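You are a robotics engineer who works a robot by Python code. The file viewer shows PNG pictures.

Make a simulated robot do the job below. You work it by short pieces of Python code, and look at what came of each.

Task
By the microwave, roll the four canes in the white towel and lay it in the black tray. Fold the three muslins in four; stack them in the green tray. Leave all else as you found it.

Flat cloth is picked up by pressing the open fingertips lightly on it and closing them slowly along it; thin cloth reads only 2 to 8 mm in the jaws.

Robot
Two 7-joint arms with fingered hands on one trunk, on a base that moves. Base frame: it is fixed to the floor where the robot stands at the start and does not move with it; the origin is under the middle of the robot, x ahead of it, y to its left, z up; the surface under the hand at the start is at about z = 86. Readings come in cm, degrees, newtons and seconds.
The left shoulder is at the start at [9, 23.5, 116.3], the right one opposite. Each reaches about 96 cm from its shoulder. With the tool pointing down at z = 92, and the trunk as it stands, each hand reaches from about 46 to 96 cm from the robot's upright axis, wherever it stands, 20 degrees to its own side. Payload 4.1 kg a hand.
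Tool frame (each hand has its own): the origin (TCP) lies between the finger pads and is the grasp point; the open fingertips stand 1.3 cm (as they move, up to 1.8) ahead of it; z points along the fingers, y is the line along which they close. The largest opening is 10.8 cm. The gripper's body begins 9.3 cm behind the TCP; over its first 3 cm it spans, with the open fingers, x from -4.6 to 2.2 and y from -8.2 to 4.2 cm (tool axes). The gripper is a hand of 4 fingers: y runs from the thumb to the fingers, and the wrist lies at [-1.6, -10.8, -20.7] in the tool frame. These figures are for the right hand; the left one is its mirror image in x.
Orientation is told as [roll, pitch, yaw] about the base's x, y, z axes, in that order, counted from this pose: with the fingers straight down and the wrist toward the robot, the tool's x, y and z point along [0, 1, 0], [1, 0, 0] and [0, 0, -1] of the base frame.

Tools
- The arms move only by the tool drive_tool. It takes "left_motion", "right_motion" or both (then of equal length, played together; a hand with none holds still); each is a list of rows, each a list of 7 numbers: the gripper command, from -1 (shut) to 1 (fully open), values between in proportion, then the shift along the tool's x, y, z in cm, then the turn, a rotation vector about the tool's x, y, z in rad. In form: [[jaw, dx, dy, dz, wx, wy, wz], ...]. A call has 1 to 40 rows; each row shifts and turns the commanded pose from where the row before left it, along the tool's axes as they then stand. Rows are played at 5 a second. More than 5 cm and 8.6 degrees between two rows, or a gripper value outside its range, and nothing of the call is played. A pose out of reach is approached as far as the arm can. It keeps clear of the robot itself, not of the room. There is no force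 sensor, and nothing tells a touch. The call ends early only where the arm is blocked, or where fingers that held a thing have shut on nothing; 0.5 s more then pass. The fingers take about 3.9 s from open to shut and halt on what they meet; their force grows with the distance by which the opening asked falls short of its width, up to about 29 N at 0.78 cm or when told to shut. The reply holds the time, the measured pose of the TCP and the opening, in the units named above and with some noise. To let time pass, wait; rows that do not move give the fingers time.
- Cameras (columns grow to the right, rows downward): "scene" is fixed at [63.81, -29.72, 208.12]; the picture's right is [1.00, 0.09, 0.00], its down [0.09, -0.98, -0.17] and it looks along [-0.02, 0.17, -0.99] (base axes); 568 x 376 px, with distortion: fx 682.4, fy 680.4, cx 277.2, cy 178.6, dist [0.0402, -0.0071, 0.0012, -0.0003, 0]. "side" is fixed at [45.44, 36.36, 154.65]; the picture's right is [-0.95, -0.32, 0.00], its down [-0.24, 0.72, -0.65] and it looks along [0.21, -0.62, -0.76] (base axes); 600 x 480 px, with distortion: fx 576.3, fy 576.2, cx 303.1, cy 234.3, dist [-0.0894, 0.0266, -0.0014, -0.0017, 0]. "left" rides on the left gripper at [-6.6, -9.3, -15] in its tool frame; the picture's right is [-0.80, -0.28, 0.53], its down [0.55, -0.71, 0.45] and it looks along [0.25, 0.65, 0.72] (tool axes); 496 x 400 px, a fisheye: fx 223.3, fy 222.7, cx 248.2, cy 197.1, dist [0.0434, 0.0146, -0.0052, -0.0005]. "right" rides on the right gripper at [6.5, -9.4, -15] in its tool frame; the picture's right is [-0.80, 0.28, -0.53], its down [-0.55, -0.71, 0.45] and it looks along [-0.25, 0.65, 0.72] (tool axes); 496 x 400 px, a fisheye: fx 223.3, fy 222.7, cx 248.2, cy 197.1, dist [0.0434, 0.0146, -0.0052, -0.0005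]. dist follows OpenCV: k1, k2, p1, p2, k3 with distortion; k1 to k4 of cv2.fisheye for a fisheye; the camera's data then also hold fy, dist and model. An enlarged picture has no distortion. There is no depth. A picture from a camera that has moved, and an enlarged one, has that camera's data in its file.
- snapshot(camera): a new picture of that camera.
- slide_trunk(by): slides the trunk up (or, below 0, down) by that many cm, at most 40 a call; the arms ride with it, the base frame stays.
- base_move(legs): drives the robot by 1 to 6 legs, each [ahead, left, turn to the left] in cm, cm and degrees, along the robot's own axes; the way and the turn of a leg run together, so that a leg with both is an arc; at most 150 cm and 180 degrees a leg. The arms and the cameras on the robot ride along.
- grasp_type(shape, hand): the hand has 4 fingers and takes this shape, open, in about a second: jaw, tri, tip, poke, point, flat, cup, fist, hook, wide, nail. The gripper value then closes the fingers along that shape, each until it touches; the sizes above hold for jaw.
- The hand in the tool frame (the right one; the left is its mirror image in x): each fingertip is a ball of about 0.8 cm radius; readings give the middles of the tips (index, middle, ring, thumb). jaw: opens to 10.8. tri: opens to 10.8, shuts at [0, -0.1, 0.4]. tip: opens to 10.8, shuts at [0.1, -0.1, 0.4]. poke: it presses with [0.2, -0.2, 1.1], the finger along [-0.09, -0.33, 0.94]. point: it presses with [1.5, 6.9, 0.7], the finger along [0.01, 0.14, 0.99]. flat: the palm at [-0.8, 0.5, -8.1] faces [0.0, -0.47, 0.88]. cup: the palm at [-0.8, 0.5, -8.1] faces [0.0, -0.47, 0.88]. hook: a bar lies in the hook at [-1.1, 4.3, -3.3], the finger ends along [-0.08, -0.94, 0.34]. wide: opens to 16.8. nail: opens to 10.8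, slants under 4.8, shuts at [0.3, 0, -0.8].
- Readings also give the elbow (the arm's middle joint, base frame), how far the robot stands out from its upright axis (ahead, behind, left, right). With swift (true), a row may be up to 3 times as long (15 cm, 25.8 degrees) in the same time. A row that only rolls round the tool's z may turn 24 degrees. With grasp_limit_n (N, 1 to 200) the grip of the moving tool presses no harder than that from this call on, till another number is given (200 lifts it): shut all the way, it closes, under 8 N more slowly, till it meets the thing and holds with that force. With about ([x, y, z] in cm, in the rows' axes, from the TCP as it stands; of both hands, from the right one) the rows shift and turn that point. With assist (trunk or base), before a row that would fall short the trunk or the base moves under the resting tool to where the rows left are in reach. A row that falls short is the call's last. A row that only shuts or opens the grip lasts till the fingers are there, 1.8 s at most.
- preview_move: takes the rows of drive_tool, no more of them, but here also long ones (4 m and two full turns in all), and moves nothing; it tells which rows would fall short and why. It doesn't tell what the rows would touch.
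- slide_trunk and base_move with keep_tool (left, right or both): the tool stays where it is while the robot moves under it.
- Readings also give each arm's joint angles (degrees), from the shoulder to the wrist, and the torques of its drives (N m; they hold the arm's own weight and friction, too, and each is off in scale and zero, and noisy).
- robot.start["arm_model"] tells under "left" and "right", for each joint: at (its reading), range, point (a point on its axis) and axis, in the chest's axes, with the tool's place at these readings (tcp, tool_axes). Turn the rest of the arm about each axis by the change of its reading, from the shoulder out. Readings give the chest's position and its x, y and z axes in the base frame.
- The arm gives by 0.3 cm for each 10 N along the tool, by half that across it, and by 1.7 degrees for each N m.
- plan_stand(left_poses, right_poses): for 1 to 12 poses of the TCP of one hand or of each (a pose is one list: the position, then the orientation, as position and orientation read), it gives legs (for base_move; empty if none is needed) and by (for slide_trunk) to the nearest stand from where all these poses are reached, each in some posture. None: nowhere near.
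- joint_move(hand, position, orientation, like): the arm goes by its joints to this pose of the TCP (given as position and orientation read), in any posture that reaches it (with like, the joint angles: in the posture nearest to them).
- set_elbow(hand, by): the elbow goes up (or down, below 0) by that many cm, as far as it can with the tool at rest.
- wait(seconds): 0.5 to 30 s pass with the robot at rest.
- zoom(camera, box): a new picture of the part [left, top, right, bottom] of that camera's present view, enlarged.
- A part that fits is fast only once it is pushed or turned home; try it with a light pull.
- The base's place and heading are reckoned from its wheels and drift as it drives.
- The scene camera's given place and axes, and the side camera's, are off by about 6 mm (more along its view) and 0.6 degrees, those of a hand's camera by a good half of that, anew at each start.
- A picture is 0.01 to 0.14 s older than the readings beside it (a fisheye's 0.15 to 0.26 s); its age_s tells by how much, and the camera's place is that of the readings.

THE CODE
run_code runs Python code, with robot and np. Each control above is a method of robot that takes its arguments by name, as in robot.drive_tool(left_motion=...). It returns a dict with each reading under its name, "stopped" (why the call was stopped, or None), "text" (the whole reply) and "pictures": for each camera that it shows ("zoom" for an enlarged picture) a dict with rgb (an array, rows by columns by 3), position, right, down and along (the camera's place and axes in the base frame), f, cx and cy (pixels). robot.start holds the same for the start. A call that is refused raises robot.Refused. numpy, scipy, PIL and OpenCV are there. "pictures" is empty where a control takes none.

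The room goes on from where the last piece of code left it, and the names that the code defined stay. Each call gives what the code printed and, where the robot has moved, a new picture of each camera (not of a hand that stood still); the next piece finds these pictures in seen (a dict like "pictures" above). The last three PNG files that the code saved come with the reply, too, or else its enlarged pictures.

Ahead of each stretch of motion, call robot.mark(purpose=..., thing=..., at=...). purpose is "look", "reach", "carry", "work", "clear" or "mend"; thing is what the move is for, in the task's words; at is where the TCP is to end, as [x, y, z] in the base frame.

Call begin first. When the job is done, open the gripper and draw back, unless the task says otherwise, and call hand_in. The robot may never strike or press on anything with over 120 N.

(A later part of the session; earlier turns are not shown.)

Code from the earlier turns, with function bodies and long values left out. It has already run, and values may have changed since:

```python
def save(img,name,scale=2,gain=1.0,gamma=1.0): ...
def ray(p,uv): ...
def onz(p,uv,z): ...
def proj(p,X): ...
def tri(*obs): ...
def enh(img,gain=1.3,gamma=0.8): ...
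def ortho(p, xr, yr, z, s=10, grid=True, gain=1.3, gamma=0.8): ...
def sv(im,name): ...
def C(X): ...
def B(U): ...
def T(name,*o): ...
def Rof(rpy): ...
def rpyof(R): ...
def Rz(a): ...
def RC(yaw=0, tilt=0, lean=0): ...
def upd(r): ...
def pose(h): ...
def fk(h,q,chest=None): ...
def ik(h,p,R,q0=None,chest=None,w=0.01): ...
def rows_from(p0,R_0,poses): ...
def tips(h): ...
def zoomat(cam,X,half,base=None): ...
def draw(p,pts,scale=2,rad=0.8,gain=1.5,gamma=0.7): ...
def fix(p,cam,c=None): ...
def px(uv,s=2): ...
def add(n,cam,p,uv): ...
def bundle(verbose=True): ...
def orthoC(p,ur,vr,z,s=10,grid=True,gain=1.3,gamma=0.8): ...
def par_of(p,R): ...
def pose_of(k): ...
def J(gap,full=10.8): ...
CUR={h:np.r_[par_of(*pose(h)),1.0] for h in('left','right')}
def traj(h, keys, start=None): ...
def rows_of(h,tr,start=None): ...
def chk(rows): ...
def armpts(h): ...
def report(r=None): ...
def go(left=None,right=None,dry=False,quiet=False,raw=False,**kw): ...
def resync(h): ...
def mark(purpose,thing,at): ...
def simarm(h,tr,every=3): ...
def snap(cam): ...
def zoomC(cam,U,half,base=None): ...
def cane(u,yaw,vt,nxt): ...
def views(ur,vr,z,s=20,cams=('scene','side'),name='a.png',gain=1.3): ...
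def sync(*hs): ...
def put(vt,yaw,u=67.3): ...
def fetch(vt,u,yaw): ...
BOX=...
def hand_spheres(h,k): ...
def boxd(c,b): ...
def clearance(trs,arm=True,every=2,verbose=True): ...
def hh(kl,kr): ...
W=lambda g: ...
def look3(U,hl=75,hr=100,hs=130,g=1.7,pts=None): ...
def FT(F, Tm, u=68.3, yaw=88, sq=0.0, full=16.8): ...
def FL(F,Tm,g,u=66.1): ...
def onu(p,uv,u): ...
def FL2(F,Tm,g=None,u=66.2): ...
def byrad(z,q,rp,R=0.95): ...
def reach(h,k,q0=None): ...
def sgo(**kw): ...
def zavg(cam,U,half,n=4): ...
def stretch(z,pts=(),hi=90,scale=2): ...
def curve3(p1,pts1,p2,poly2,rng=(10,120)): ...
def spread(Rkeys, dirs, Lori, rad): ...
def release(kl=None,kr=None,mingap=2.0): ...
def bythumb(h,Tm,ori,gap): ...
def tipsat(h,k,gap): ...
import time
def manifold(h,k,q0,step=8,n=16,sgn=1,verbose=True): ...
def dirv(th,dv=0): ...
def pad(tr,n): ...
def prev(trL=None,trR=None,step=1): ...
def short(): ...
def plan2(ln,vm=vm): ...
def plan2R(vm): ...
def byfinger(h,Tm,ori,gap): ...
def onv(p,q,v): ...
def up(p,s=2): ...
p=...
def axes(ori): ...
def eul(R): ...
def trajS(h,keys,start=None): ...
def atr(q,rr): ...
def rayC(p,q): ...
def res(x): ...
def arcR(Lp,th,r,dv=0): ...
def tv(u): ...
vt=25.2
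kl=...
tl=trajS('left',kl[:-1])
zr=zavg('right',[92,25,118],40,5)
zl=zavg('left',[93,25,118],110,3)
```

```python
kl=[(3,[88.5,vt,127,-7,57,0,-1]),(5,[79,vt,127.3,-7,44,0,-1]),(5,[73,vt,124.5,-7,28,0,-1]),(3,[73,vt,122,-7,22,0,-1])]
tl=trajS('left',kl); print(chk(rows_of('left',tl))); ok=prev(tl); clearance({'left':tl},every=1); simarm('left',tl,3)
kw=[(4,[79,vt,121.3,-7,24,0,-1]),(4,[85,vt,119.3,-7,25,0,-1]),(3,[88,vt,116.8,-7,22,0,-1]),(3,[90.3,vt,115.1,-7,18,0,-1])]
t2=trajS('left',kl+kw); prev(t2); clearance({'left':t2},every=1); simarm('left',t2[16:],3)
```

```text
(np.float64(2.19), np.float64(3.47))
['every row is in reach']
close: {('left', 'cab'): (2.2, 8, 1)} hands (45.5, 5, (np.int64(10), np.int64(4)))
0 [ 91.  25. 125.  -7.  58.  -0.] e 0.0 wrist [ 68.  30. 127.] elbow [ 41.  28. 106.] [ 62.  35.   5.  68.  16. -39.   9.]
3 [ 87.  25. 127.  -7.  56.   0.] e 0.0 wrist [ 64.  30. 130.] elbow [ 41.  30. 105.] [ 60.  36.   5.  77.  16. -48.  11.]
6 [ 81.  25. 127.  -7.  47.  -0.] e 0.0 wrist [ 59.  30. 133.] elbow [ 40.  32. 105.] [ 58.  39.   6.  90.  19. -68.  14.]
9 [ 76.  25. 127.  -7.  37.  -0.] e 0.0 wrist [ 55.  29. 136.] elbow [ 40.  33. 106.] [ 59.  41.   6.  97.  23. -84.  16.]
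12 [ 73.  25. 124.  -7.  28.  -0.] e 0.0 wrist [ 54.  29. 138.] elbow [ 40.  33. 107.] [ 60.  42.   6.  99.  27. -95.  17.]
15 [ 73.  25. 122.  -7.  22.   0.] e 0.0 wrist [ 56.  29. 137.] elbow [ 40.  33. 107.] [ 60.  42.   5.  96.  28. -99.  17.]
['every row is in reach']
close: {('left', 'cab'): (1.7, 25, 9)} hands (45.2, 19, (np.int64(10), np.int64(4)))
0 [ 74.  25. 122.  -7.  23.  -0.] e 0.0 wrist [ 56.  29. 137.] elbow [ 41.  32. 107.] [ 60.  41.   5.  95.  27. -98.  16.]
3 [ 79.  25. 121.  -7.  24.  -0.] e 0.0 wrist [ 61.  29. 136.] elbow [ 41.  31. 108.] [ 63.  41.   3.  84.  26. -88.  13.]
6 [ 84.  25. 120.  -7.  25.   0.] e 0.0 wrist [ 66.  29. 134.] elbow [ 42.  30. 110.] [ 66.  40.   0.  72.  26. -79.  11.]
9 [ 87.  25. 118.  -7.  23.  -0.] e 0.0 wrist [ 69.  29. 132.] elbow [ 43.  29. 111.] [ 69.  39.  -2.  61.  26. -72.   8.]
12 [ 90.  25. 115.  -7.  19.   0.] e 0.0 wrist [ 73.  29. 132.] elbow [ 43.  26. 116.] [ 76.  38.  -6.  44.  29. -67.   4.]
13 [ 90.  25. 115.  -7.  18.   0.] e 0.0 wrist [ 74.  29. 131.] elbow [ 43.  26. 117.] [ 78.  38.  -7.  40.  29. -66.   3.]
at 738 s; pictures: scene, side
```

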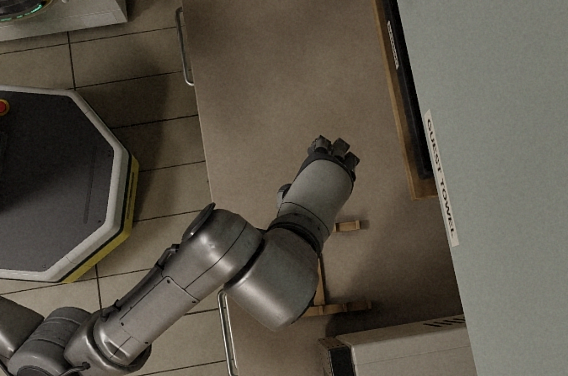

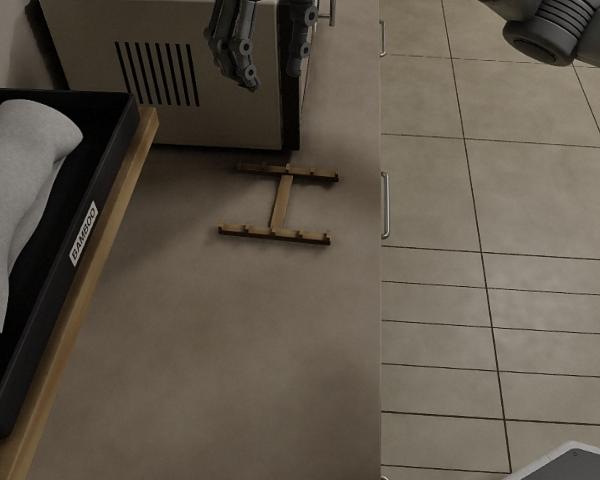

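```python
import inspect
print(CUR)
print(kl); print(kw)
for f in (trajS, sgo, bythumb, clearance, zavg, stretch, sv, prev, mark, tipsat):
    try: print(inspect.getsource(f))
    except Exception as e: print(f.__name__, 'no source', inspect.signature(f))
p=zavg('right',[90,25,115],34,5); sv(stretch(p,[],hi=130),'a1')
```

```text
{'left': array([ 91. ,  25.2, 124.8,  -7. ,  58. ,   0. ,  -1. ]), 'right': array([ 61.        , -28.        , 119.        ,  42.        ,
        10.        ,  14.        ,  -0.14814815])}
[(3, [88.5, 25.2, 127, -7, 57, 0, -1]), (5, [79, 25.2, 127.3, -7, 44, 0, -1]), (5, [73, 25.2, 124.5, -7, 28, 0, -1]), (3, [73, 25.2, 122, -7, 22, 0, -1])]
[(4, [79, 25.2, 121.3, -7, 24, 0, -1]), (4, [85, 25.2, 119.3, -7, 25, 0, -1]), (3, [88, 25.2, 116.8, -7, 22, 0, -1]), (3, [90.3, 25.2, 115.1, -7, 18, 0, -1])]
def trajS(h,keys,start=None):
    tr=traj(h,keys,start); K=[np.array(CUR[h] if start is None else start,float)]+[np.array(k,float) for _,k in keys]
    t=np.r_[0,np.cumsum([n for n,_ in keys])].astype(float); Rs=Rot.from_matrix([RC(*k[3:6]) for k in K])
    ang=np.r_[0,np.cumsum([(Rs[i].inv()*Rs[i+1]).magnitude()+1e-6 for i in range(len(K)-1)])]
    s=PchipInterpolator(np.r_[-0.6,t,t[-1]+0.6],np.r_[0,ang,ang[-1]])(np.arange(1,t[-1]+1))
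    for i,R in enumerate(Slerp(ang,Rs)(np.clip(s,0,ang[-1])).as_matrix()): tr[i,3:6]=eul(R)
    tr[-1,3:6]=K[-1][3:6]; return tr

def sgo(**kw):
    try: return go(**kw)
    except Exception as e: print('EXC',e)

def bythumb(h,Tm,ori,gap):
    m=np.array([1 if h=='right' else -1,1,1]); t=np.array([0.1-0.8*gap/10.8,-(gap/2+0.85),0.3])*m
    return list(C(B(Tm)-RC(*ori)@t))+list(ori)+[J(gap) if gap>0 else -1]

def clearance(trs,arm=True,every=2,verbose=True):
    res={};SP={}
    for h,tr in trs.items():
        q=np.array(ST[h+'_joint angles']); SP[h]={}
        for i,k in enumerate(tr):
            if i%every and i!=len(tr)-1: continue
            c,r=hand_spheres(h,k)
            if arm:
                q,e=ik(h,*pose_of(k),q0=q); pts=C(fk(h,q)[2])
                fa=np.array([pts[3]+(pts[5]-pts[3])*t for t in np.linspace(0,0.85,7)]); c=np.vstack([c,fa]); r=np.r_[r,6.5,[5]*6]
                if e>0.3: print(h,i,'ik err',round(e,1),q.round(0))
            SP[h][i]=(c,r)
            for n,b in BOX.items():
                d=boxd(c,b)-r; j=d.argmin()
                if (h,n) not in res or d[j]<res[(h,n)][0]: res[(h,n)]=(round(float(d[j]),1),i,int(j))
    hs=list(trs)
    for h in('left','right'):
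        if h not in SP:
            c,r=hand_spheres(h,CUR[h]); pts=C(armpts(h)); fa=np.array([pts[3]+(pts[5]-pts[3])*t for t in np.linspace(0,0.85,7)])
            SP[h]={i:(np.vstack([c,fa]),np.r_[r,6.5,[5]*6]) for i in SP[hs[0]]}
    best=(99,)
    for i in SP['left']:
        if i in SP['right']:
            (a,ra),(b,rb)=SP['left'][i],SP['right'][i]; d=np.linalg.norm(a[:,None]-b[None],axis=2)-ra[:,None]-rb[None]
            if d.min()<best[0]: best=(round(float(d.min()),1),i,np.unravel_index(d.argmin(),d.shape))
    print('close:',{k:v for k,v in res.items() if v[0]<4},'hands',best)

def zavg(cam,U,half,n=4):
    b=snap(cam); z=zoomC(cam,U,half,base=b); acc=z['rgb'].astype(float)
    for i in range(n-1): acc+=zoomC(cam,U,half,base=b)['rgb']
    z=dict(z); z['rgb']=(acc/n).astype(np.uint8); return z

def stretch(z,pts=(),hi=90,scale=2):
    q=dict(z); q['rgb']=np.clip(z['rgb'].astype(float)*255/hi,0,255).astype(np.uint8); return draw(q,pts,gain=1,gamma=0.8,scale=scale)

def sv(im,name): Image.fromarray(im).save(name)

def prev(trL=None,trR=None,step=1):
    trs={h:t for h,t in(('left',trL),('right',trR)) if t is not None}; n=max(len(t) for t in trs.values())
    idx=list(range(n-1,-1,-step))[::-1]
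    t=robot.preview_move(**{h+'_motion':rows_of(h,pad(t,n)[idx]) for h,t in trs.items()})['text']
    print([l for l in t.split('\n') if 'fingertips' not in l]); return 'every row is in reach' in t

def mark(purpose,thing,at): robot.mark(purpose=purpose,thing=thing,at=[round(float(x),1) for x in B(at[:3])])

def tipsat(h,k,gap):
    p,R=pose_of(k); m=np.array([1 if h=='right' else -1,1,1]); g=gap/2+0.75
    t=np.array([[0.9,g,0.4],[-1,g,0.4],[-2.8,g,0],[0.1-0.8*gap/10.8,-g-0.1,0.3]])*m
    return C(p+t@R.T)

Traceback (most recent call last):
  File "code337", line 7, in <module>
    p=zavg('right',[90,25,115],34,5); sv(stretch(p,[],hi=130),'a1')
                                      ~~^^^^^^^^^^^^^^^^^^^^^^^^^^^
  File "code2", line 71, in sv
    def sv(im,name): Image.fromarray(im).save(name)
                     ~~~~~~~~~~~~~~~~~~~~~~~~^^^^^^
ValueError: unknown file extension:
at 738 s; pictures: 1942_zoom.png, 1943_zoom.png, 1944_zoom.png
```

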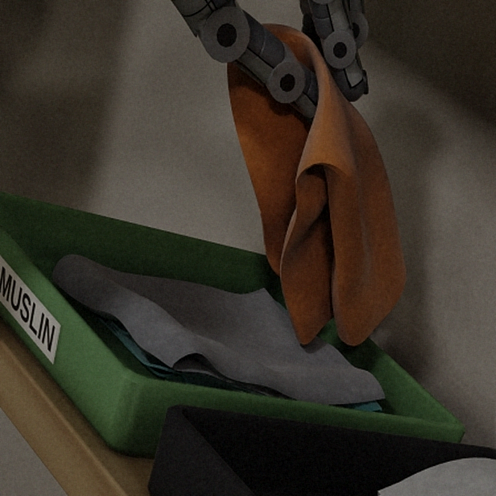

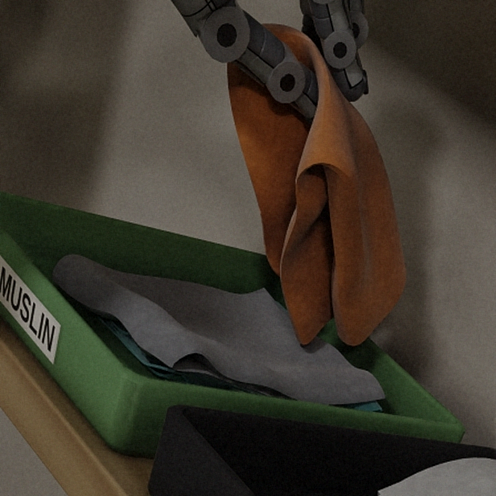

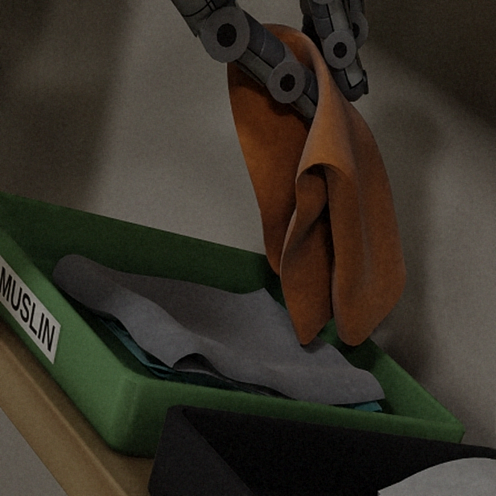

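```python
clearance({'left':tl},every=1)
mark('carry','orange muslin',kl[-1][1])
sgo(left=tl,raw=True)
p=zavg('right',[78,25,117],40,5); sv(stretch(p,[],hi=130),'a1.png')
p=zavg('side',[76,25,116],90,3); sv(stretch(p,[],hi=180),'a2.png')
p=snap('left'); sv(stretch(p,[],hi=160),'a3.png')
```

```text
close: {('left', 'cab'): (2.2, 8, 1)} hands (45.5, 5, (np.int64(10), np.int64(4)))
t 741.3 wall 26.5 stopped None
left [ 72.9  25.2 121.9  -7.   21.8   0. ] err [-0.05 -0.03 -0.09  0.   -0.2   0.  ] gap 0.0 elbow [ 40.  33. 107.] q [59.6, 42.4, 4.8, 97.1, 28.8, -99.5, 17.4]
right [ 60.9 -27.8 119.   41.9  10.   13.7] err [-0.06  0.17  0.03 -0.1  -0.   -0.3 ] gap 4.54 elbow [ 26. -46. 118.] q [80.5, 39.0, -25.9, 72.7, 92.4, -86.5, -3.5]
Traceback (most recent call last):
  File "code338", line 5, in <module>
    p=zavg('side',[76,25,116],90,3); sv(stretch(p,[],hi=180),'a2.png')
  File "code146", line 2, in zavg
    b=snap(cam); z=zoomC(cam,U,half,base=b); acc=z['rgb'].astype(float)
                   ~~~~~^^^^^^^^^^^^^^^^^^^
  File "code14", line 9, in zoomC
    return fix(zoomat(cam,B(U),half,fix(b,cam)),cam)
               ~~~~~~^^^^^^^^^^^^^^^^^^^^^^^^^^
  File "code8", line 8, in zoomat
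    return robot.zoom(camera=cam,box=[int(x) for x in b])['pictures']['zoom']
           ~~~~~~~~~~^^^^^^^^^^^^^^^^^^^^^^^^^^^^^^^^^^^^
Refused: 550 is not a number from 0 to 480
at 742 s; pictures: scene, left, side, a1.png
```

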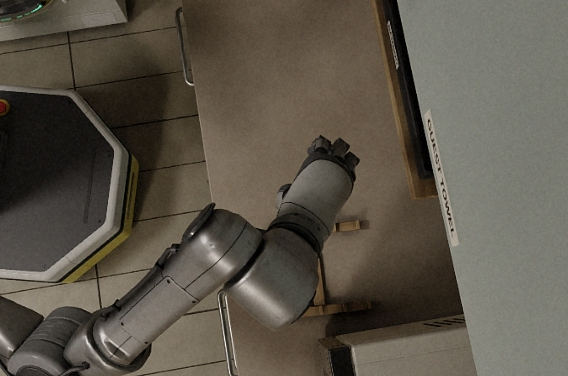

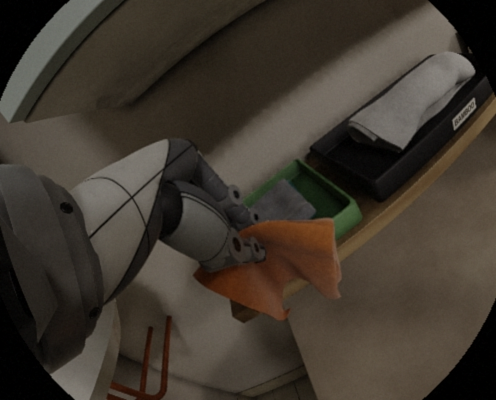

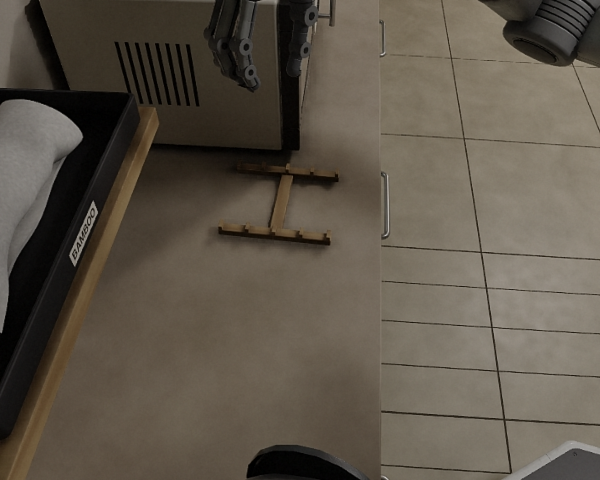

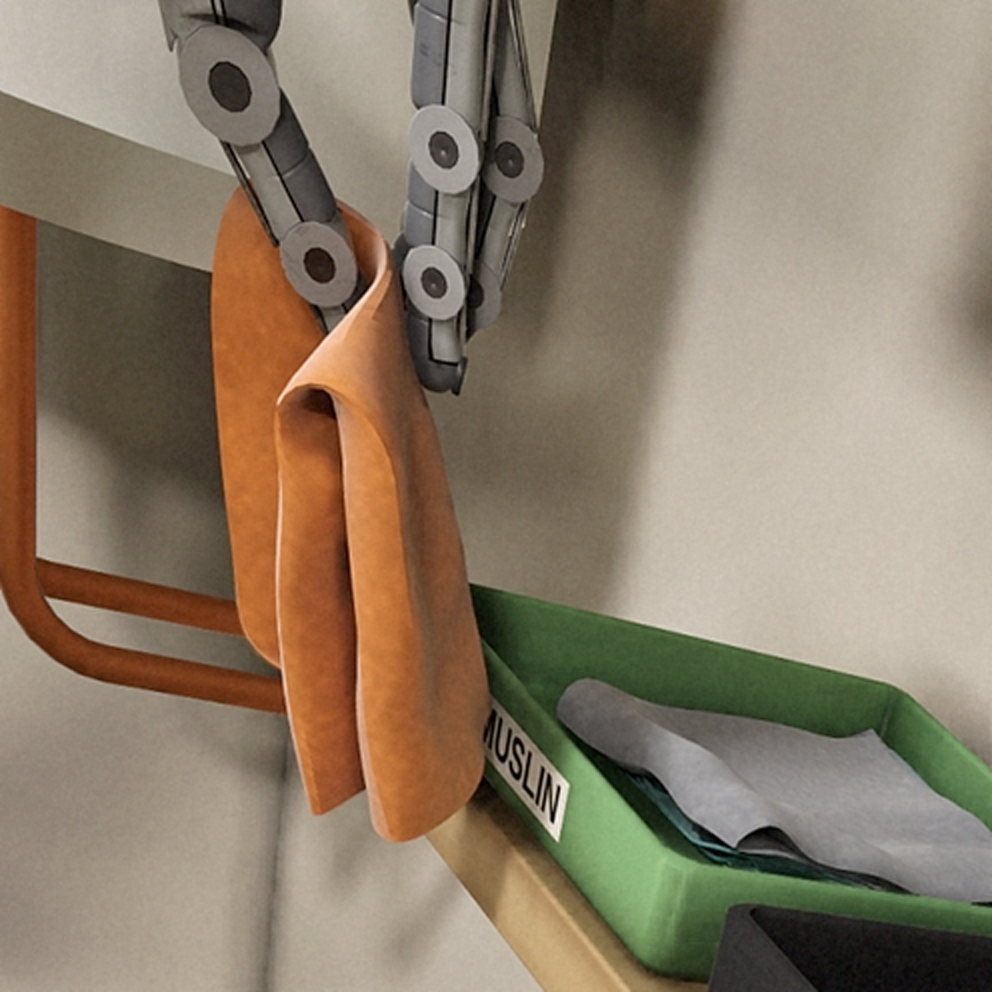

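```python
pL=zavg('left',[74,25,116],95,5); sv(stretch(pL,[],hi=160),'a2.png')
pR=p
print(C(pR['position']),C(pL['position']))
print(C(tips('left')).round(1))
```

```text
[ 49.83 -33.67 133.27] [ 57.29  20.48 132.6 ]
[[ 73.1  24.2 121.6]
 [ 73.5  25.9 121.4]
 [ 73.4  27.8 121.9]
 [ 71.9  25.3 120.9]]
at 742 s; pictures: a2.png
```

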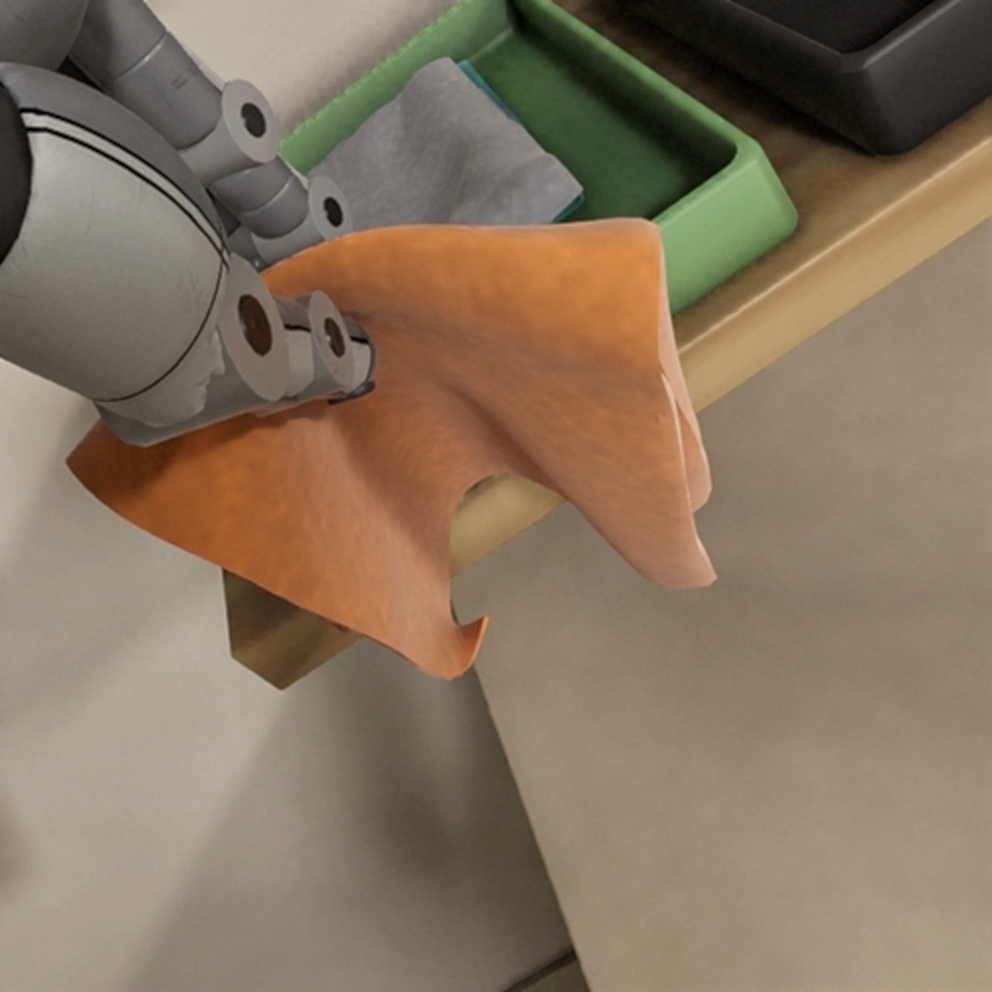

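```python
T('spineR',(pR,px((285,398))),(pL,px((660,226))))
T('botR_th',(pR,px((315,813))),(pL,px((716,580))))
T('botR_fi',(pR,px((392,842))),(pL,px((706,500))))
T('spineL',(pR,px((222,215))),(pL,px((67,460))))
T('botL',(pR,px((272,665))),(pL,px((445,678))))
print(BOX)
```

```text
spineR [ 61.68  34.49 121.46] ctr [ 68.09  18.9  121.46] [0.66, 0.66]
botR_th [ 63.2   38.19 110.  ] ctr [ 70.45  22.14 110.  ] [0.05, 0.05]
botR_fi [ 65.32  37.75 109.85] ctr [ 72.4   21.21 109.85] [0.08, 0.08]
spineL [ 60.89  45.82 122.93] ctr [ 70.01  30.1  122.93] [0.97, 0.97]
botL [ 62.3   45.12 111.39] ctr [ 71.21  29.08 111.39] [0.12, 0.12]
{'shelf': ([77.1, -32.5, 107.4], [104, 38, 109.9]), 'btray': ([77.8, -30.5, 109.9], [98.5, 11, 113.9]), 'gtray': ([77.7, 14.2, 109.9], [98, 35.3, 113.4]), 'mw': ([61, -100, 86], [100, -50.8, 115.2]), 'cab': ([72, -100, 139.8], [104, 60, 220]), 'wall': ([103, -200, 0], [120, 200, 250]), 'counter': ([46, -200, 80], [104, 36.6, 85.9])}
at 742 s; pictures: none, as the robot has not moved
```

```python
kw1=[(4,[79,25,121.0,2,26,0,-1]),(4,[85,25.2,119.0,5,28,0,-1])]
kw2=[(3,[88,25.3,116.8,5,24,0,-1]),(3,[90.3,25.4,115.3,5,19,0,-1])]
tw=trajS('left',kw1+kw2)
clearance({'left':tw},every=1); prev(tw)
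print(tipsat('left',kw2[-1][1],0).round(1))
```

```text
close: {('left', 'cab'): (2.2, 13, 9)} hands (42.2, 5, (np.int64(10), np.int64(4)))
['every row is in reach']
[[ 91.2  24.6 115.2]
 [ 91.   26.5 115.2]
 [ 90.8  28.2 115.5]
 [ 89.6  25.2 114.7]]
at 742 s; pictures: scene, side
```

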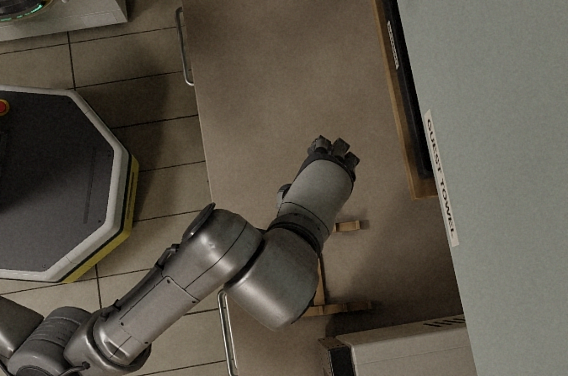

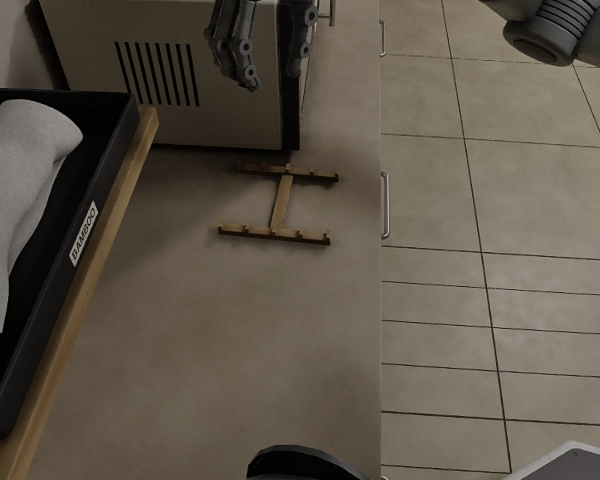

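```python
kw1=[(4,[78.3,25,120.2,2,25,0,-1]),(5,[84,25.2,117.7,5,26,0,-1])]
tw=trajS('left',kw1); clearance({'left':tw},every=1)
mark('carry','orange muslin',kw2[-1][1])
sgo(left=tw,raw=True)
pR=zavg('right',[83,25,115],36,5); sv(stretch(pR,[],hi=130),'a1.png')
pL=zavg('left',[81,25,114],95,5); sv(stretch(pL,[],hi=150),'a2.png')
```

```text
close: {} hands (42.1, 5, (np.int64(10), np.int64(4)))
t 744.1 wall 21.5 stopped None
left [ 8.390e+01  2.520e+01  1.175e+02  5.000e+00  2.590e+01 -1.000e-01] err [-0.1   0.05 -0.18  0.   -0.1  -0.1 ] gap 0.0 elbow [ 41.  30. 107.] q [62.6, 38.6, -4.0, 75.9, 13.9, -79.2, 24.0]
right [ 60.9 -27.8 119.   41.9  10.   13.7] err [-0.06  0.16  0.03 -0.1  -0.   -0.3 ] gap 4.54 elbow [ 26. -46. 118.] q [80.5, 39.1, -25.8, 72.8, 92.5, -86.5, -3.5]
at 744 s; pictures: scene, left, side, a1.png, a2.png
```

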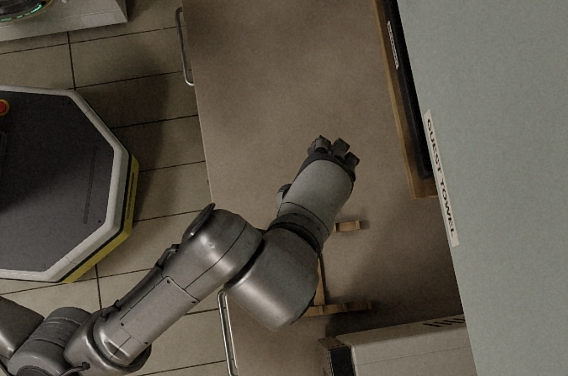

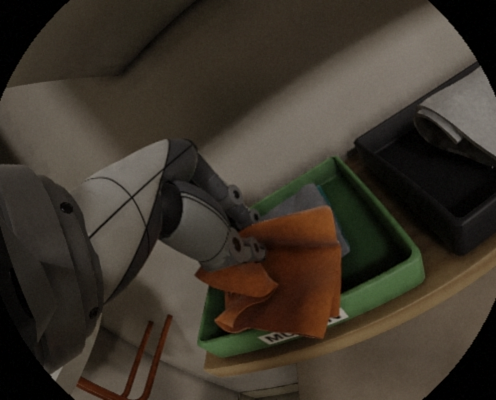

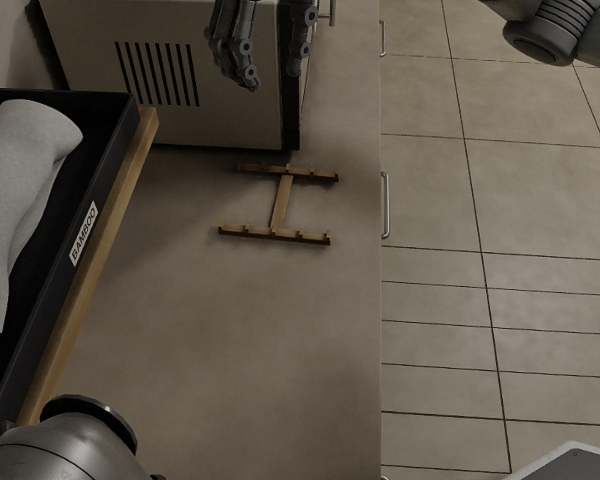

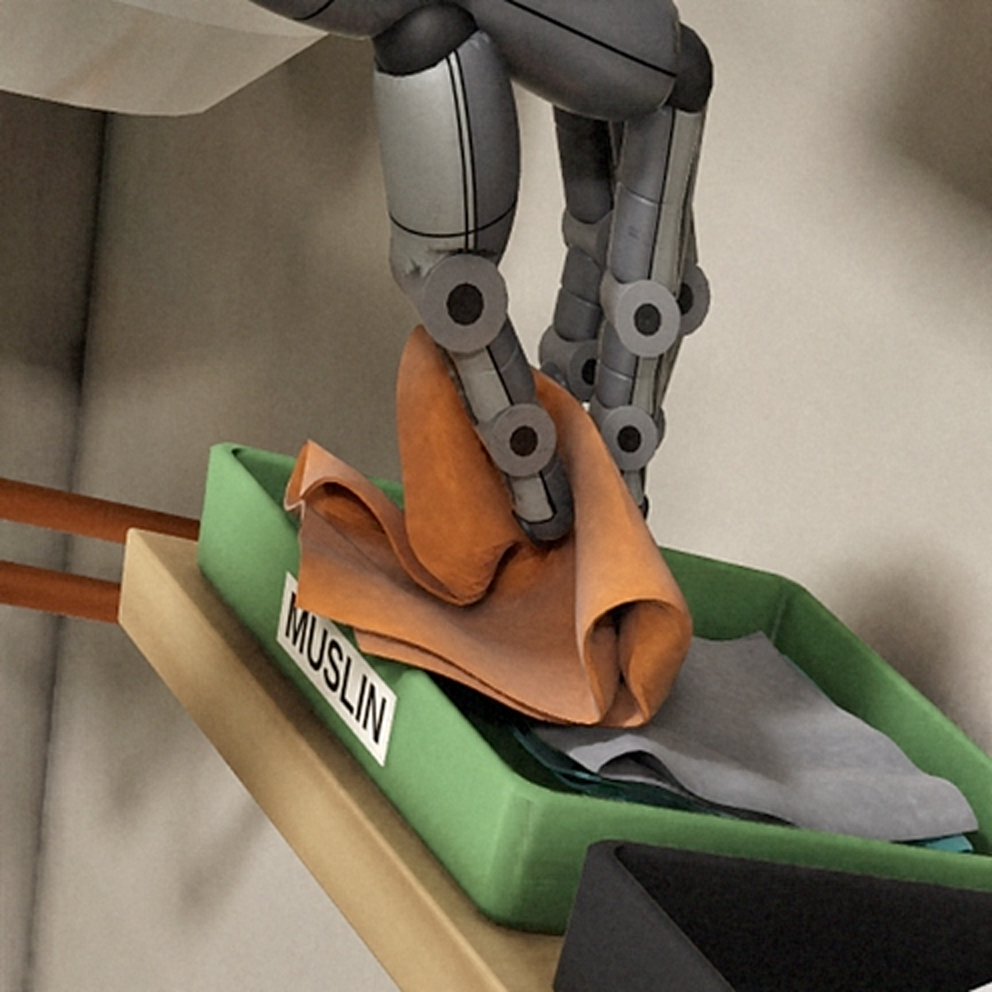

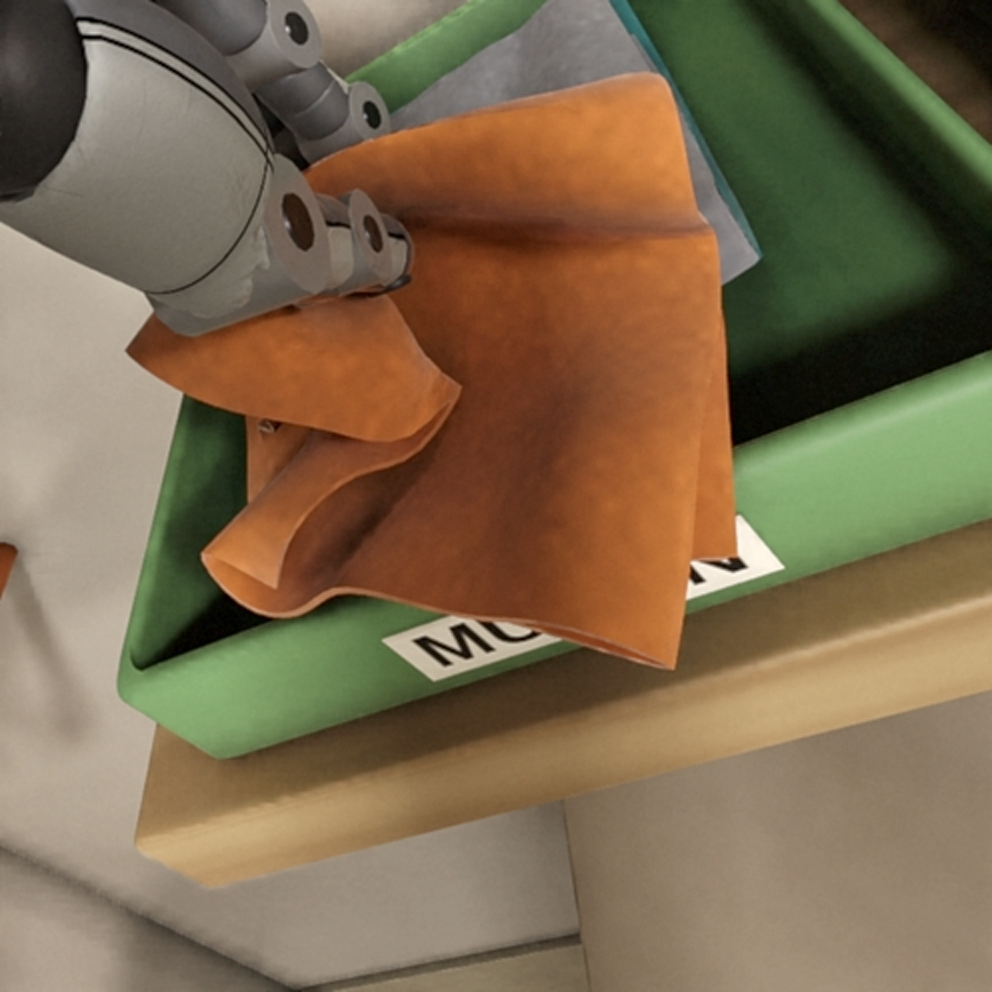

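```python
T('spineR',(pR,px((655,603))),(pL,px((660,75))))
T('spineL',(pR,px((418,328))),(pL,px((127,352))))
T('freeR_top',(pR,px((297,608))),(pL,px((675,668))))
T('freeR_bot',(pR,px((362,650))),(pL,px((738,557))))
T('freeL_fold',(pR,px((308,440))),(pL,px((203,555))))
T('freeL_tip',(pR,px((303,510))),(pL,px((278,588))))
T('pleat',(pR,px((470,603))),(pL,px((420,432))))
T('kinkR',(pR,px((598,722))),(pL,px((712,230))))
print(C(tips('left')).round(1))
p3=zavg('left',[80,29,115],45,5); sv(stretch(p3,[],hi=130),'a3.png')
p4=zavg('right',[81,28,116],18,6); sv(stretch(p4,[],hi=130),'a4.png')
```

```text
spineR [ 75.86  37.08 117.12] ctr [ 82.48  18.06 117.12] [0.18, 0.18]
spineL [ 71.42  48.2  118.65] ctr [ 80.8   29.91 118.65] [0.05, 0.05]
freeR_top [ 67.72  38.99 113.88] ctr [ 75.03  21.84 113.88] [0.0, 0.0]
freeR_bot [ 69.2   38.04 113.66] ctr [ 76.24  20.57 113.66] [0.0, 0.0]
freeL_fold [ 69.04  47.93 115.25] ctr [ 78.43  30.22 115.25] [0.02, 0.02]
freeL_tip [ 69.05  47.18 113.74] ctr [ 78.26  29.48 113.74] [0.03, 0.03]
pleat [ 72.94  44.94 113.11] ctr [ 81.51  26.39 113.11] [0.44, 0.44]
kinkR [ 75.33  37.76 113.63] ctr [ 82.13  18.84 113.63] [0.05, 0.05]
[[ 84.3  24.3 117.2]
 [ 84.4  26.1 117.1]
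 [ 83.8  27.9 117.5]
 [ 82.9  25.1 116.5]]
at 744 s; pictures: a3.png, a4.png
```

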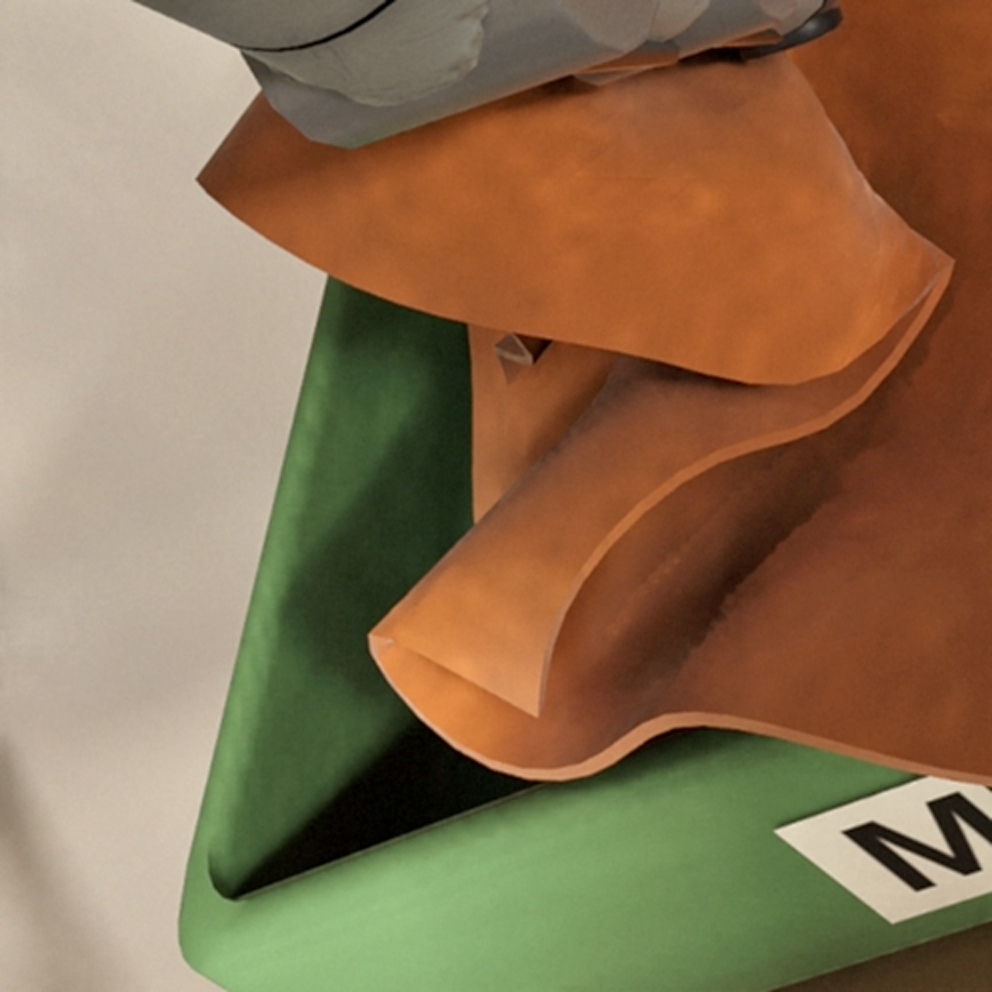

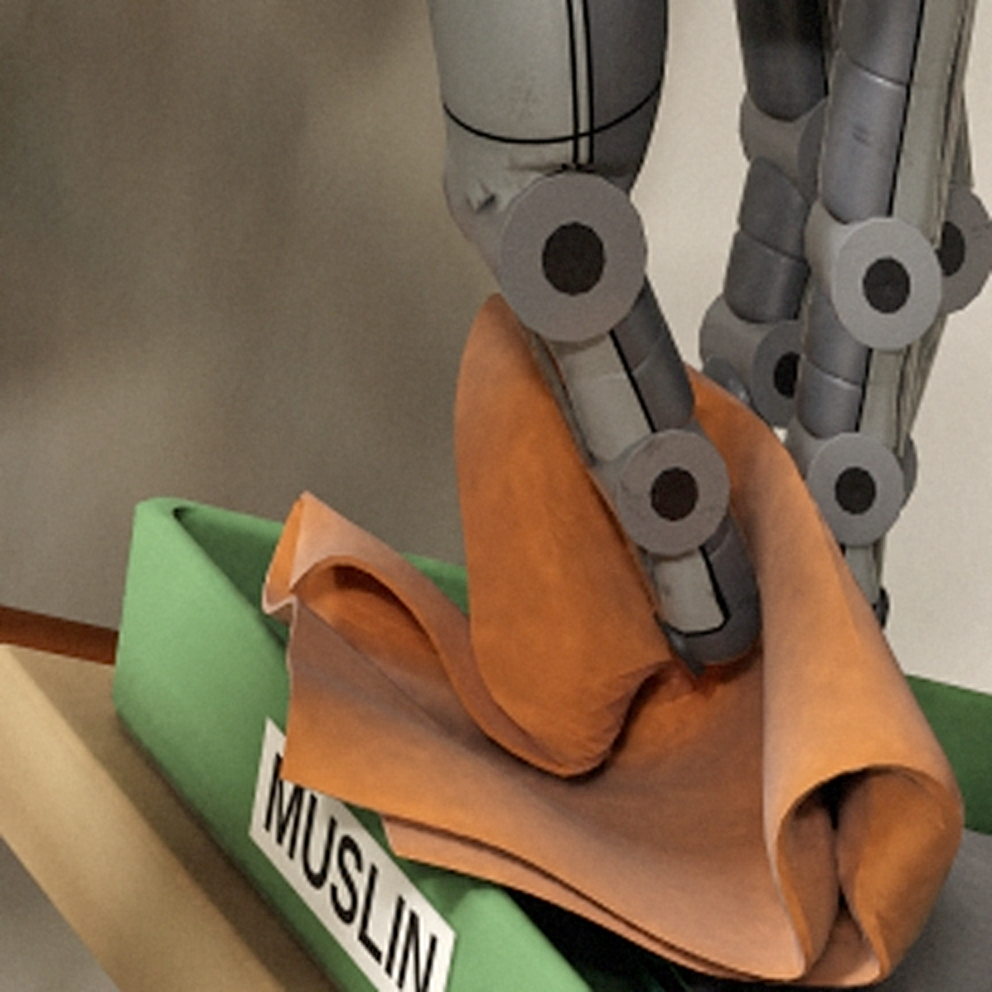

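```python
k2=[(6,[87,25.9,119.4,-27,30,0,-1])]
tw=trajS('left',k2); clearance({'left':tw},every=1)
if prev(tw):
    mark('carry','orange muslin',k2[-1][1])
    sgo(left=tw,raw=True)
    pR=zavg('right',[84,25,115],28,5); sv(stretch(pR,[],hi=130),'a1.png')
    pL=zavg('left',[83,25,114],85,5); sv(stretch(pL,[],hi=140),'a2.png')
```

```text
close: {('left', 'cab'): (1.9, 5, 9)} hands (42.9, 0, (np.int64(10), np.int64(4)))
['every row is in reach']
t 745.9 wall 22.8 stopped None
left [ 8.700e+01  2.590e+01  1.193e+02 -2.700e+01  3.000e+01  1.000e-01] err [-0.02  0.03 -0.08  0.   -0.    0.1 ] gap 0.0 elbow [ 41.  32. 113.] q [68.7, 45.1, 2.2, 59.1, 51.1, -68.6, -14.7]
right [ 61.  -27.8 119.   41.9   9.9  13.7] err [-0.04  0.18  0.03 -0.1  -0.1  -0.3 ] gap 4.54 elbow [ 26. -46. 118.] q [80.5, 39.1, -25.8, 72.8, 92.5, -86.5, -3.5]
at 746 s; pictures: scene, left, side, a1.png, a2.png
```

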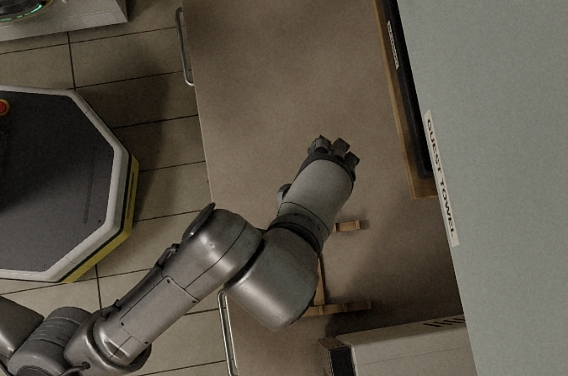

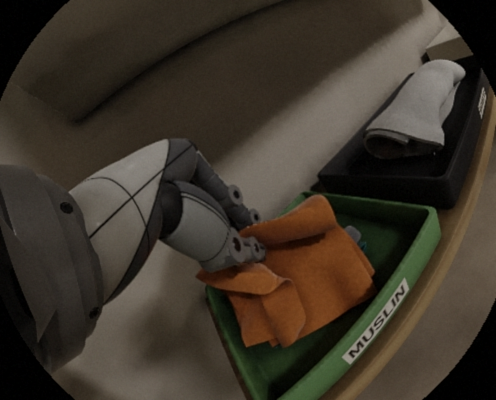

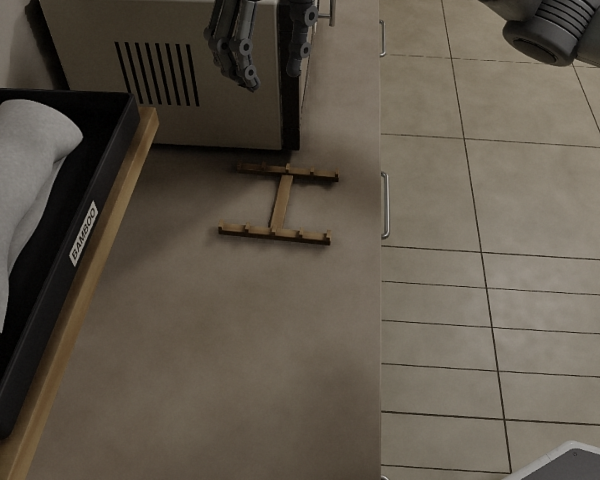

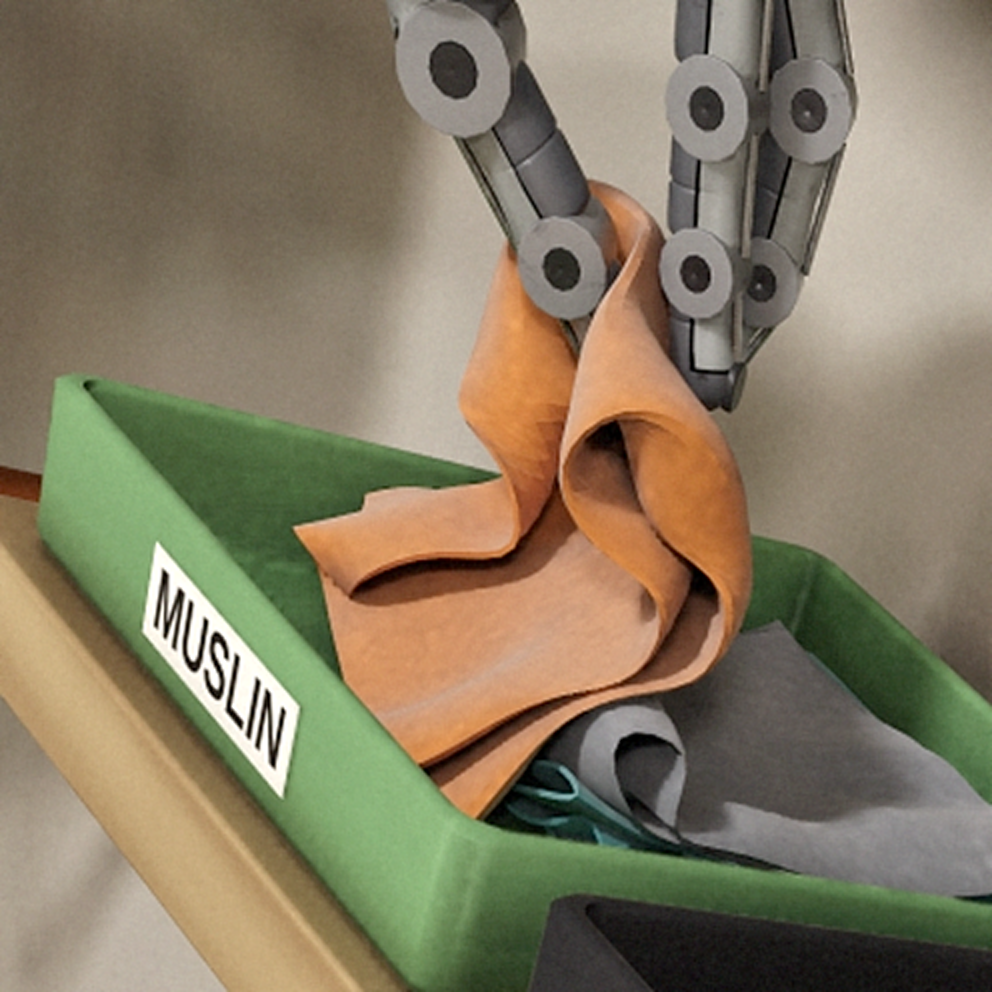

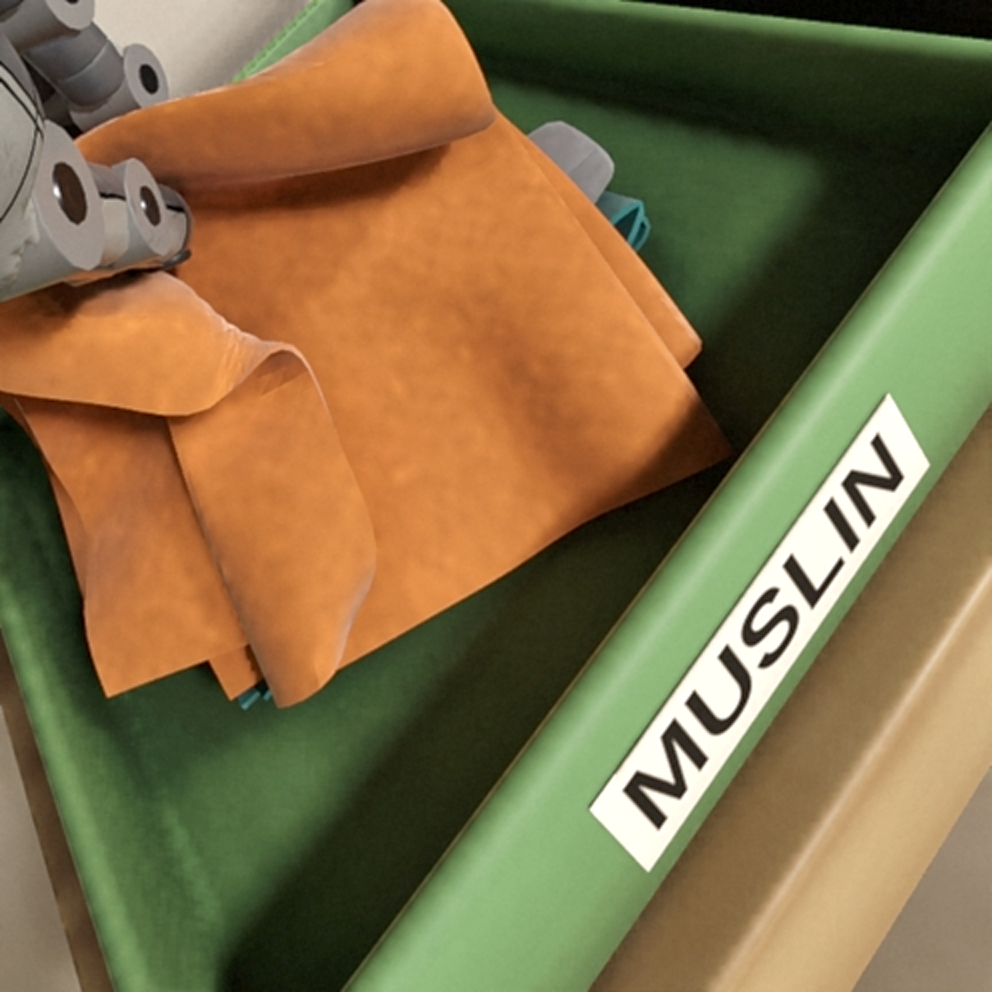

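```python
T('spineR',(pR,px((610,415))),(pL,px((470,60))))
T('freeL_topfold',(pR,px((294,528))),(pL,px((280,707))))
T('freeL_bot',(pR,px((367,493))),(pL,px((107,696))))
T('freeR_bot',(pR,px((480,822))),(pL,px((700,350))))
T('flap bend',(pR,px((515,550))),(pL,px((300,352))))
T('grey loop',(pR,px((640,735))),(pL,px((600,150))))
T('teal nose',(pR,px((578,790))),(pL,px((645,212))))
for n,q,z in(('freeR_top',(735,457),111.8),('free mid',(500,575),112.5)): print(n,C(onz(pL,px(q)[None],z)).round(1))
print('grey far L',C(onz(pR,px((778,622))[None],112.6)).round(1))
p3=zavg('right',[89,22,113],20,6); sv(stretch(p3,[],hi=110),'a3.png')
p4=zavg('left',[85,26,114],130,4); sv(stretch(p4,[],hi=130),'a4.png')
```

```text
spineR [ 74.96  39.42 118.73] ctr [ 82.16  20.55 118.73] [0.34, 0.34]
freeL_topfold [ 71.94  48.84 112.68] ctr [ 81.46  30.41 112.68] [0.04, 0.04]
freeL_bot [ 74.04  52.03 112.87] ctr [ 84.26  33.01 112.87] [0.03, 0.03]
freeR_bot [ 74.17  39.07 110.97] ctr [ 81.31  20.39 110.97] [0.29, 0.29]
flap bend [ 75.74  45.19 114.71] ctr [ 84.29  25.97 114.71] [0.15, 0.15]
grey loop [ 76.57  37.78 113.89] ctr [ 83.34  18.57 113.89] [0.25, 0.25]
teal nose [ 75.75  37.95 112.57] ctr [ 82.58  18.93 112.57] [0.13, 0.13]
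freeR_top [[ 78.9  22.3 111.8]]
free mid [[ 80.2  26.3 112.5]]
grey far L [[ 94.8  31.4 112.6]]
at 746 s; pictures: a3.png, a4.png
```

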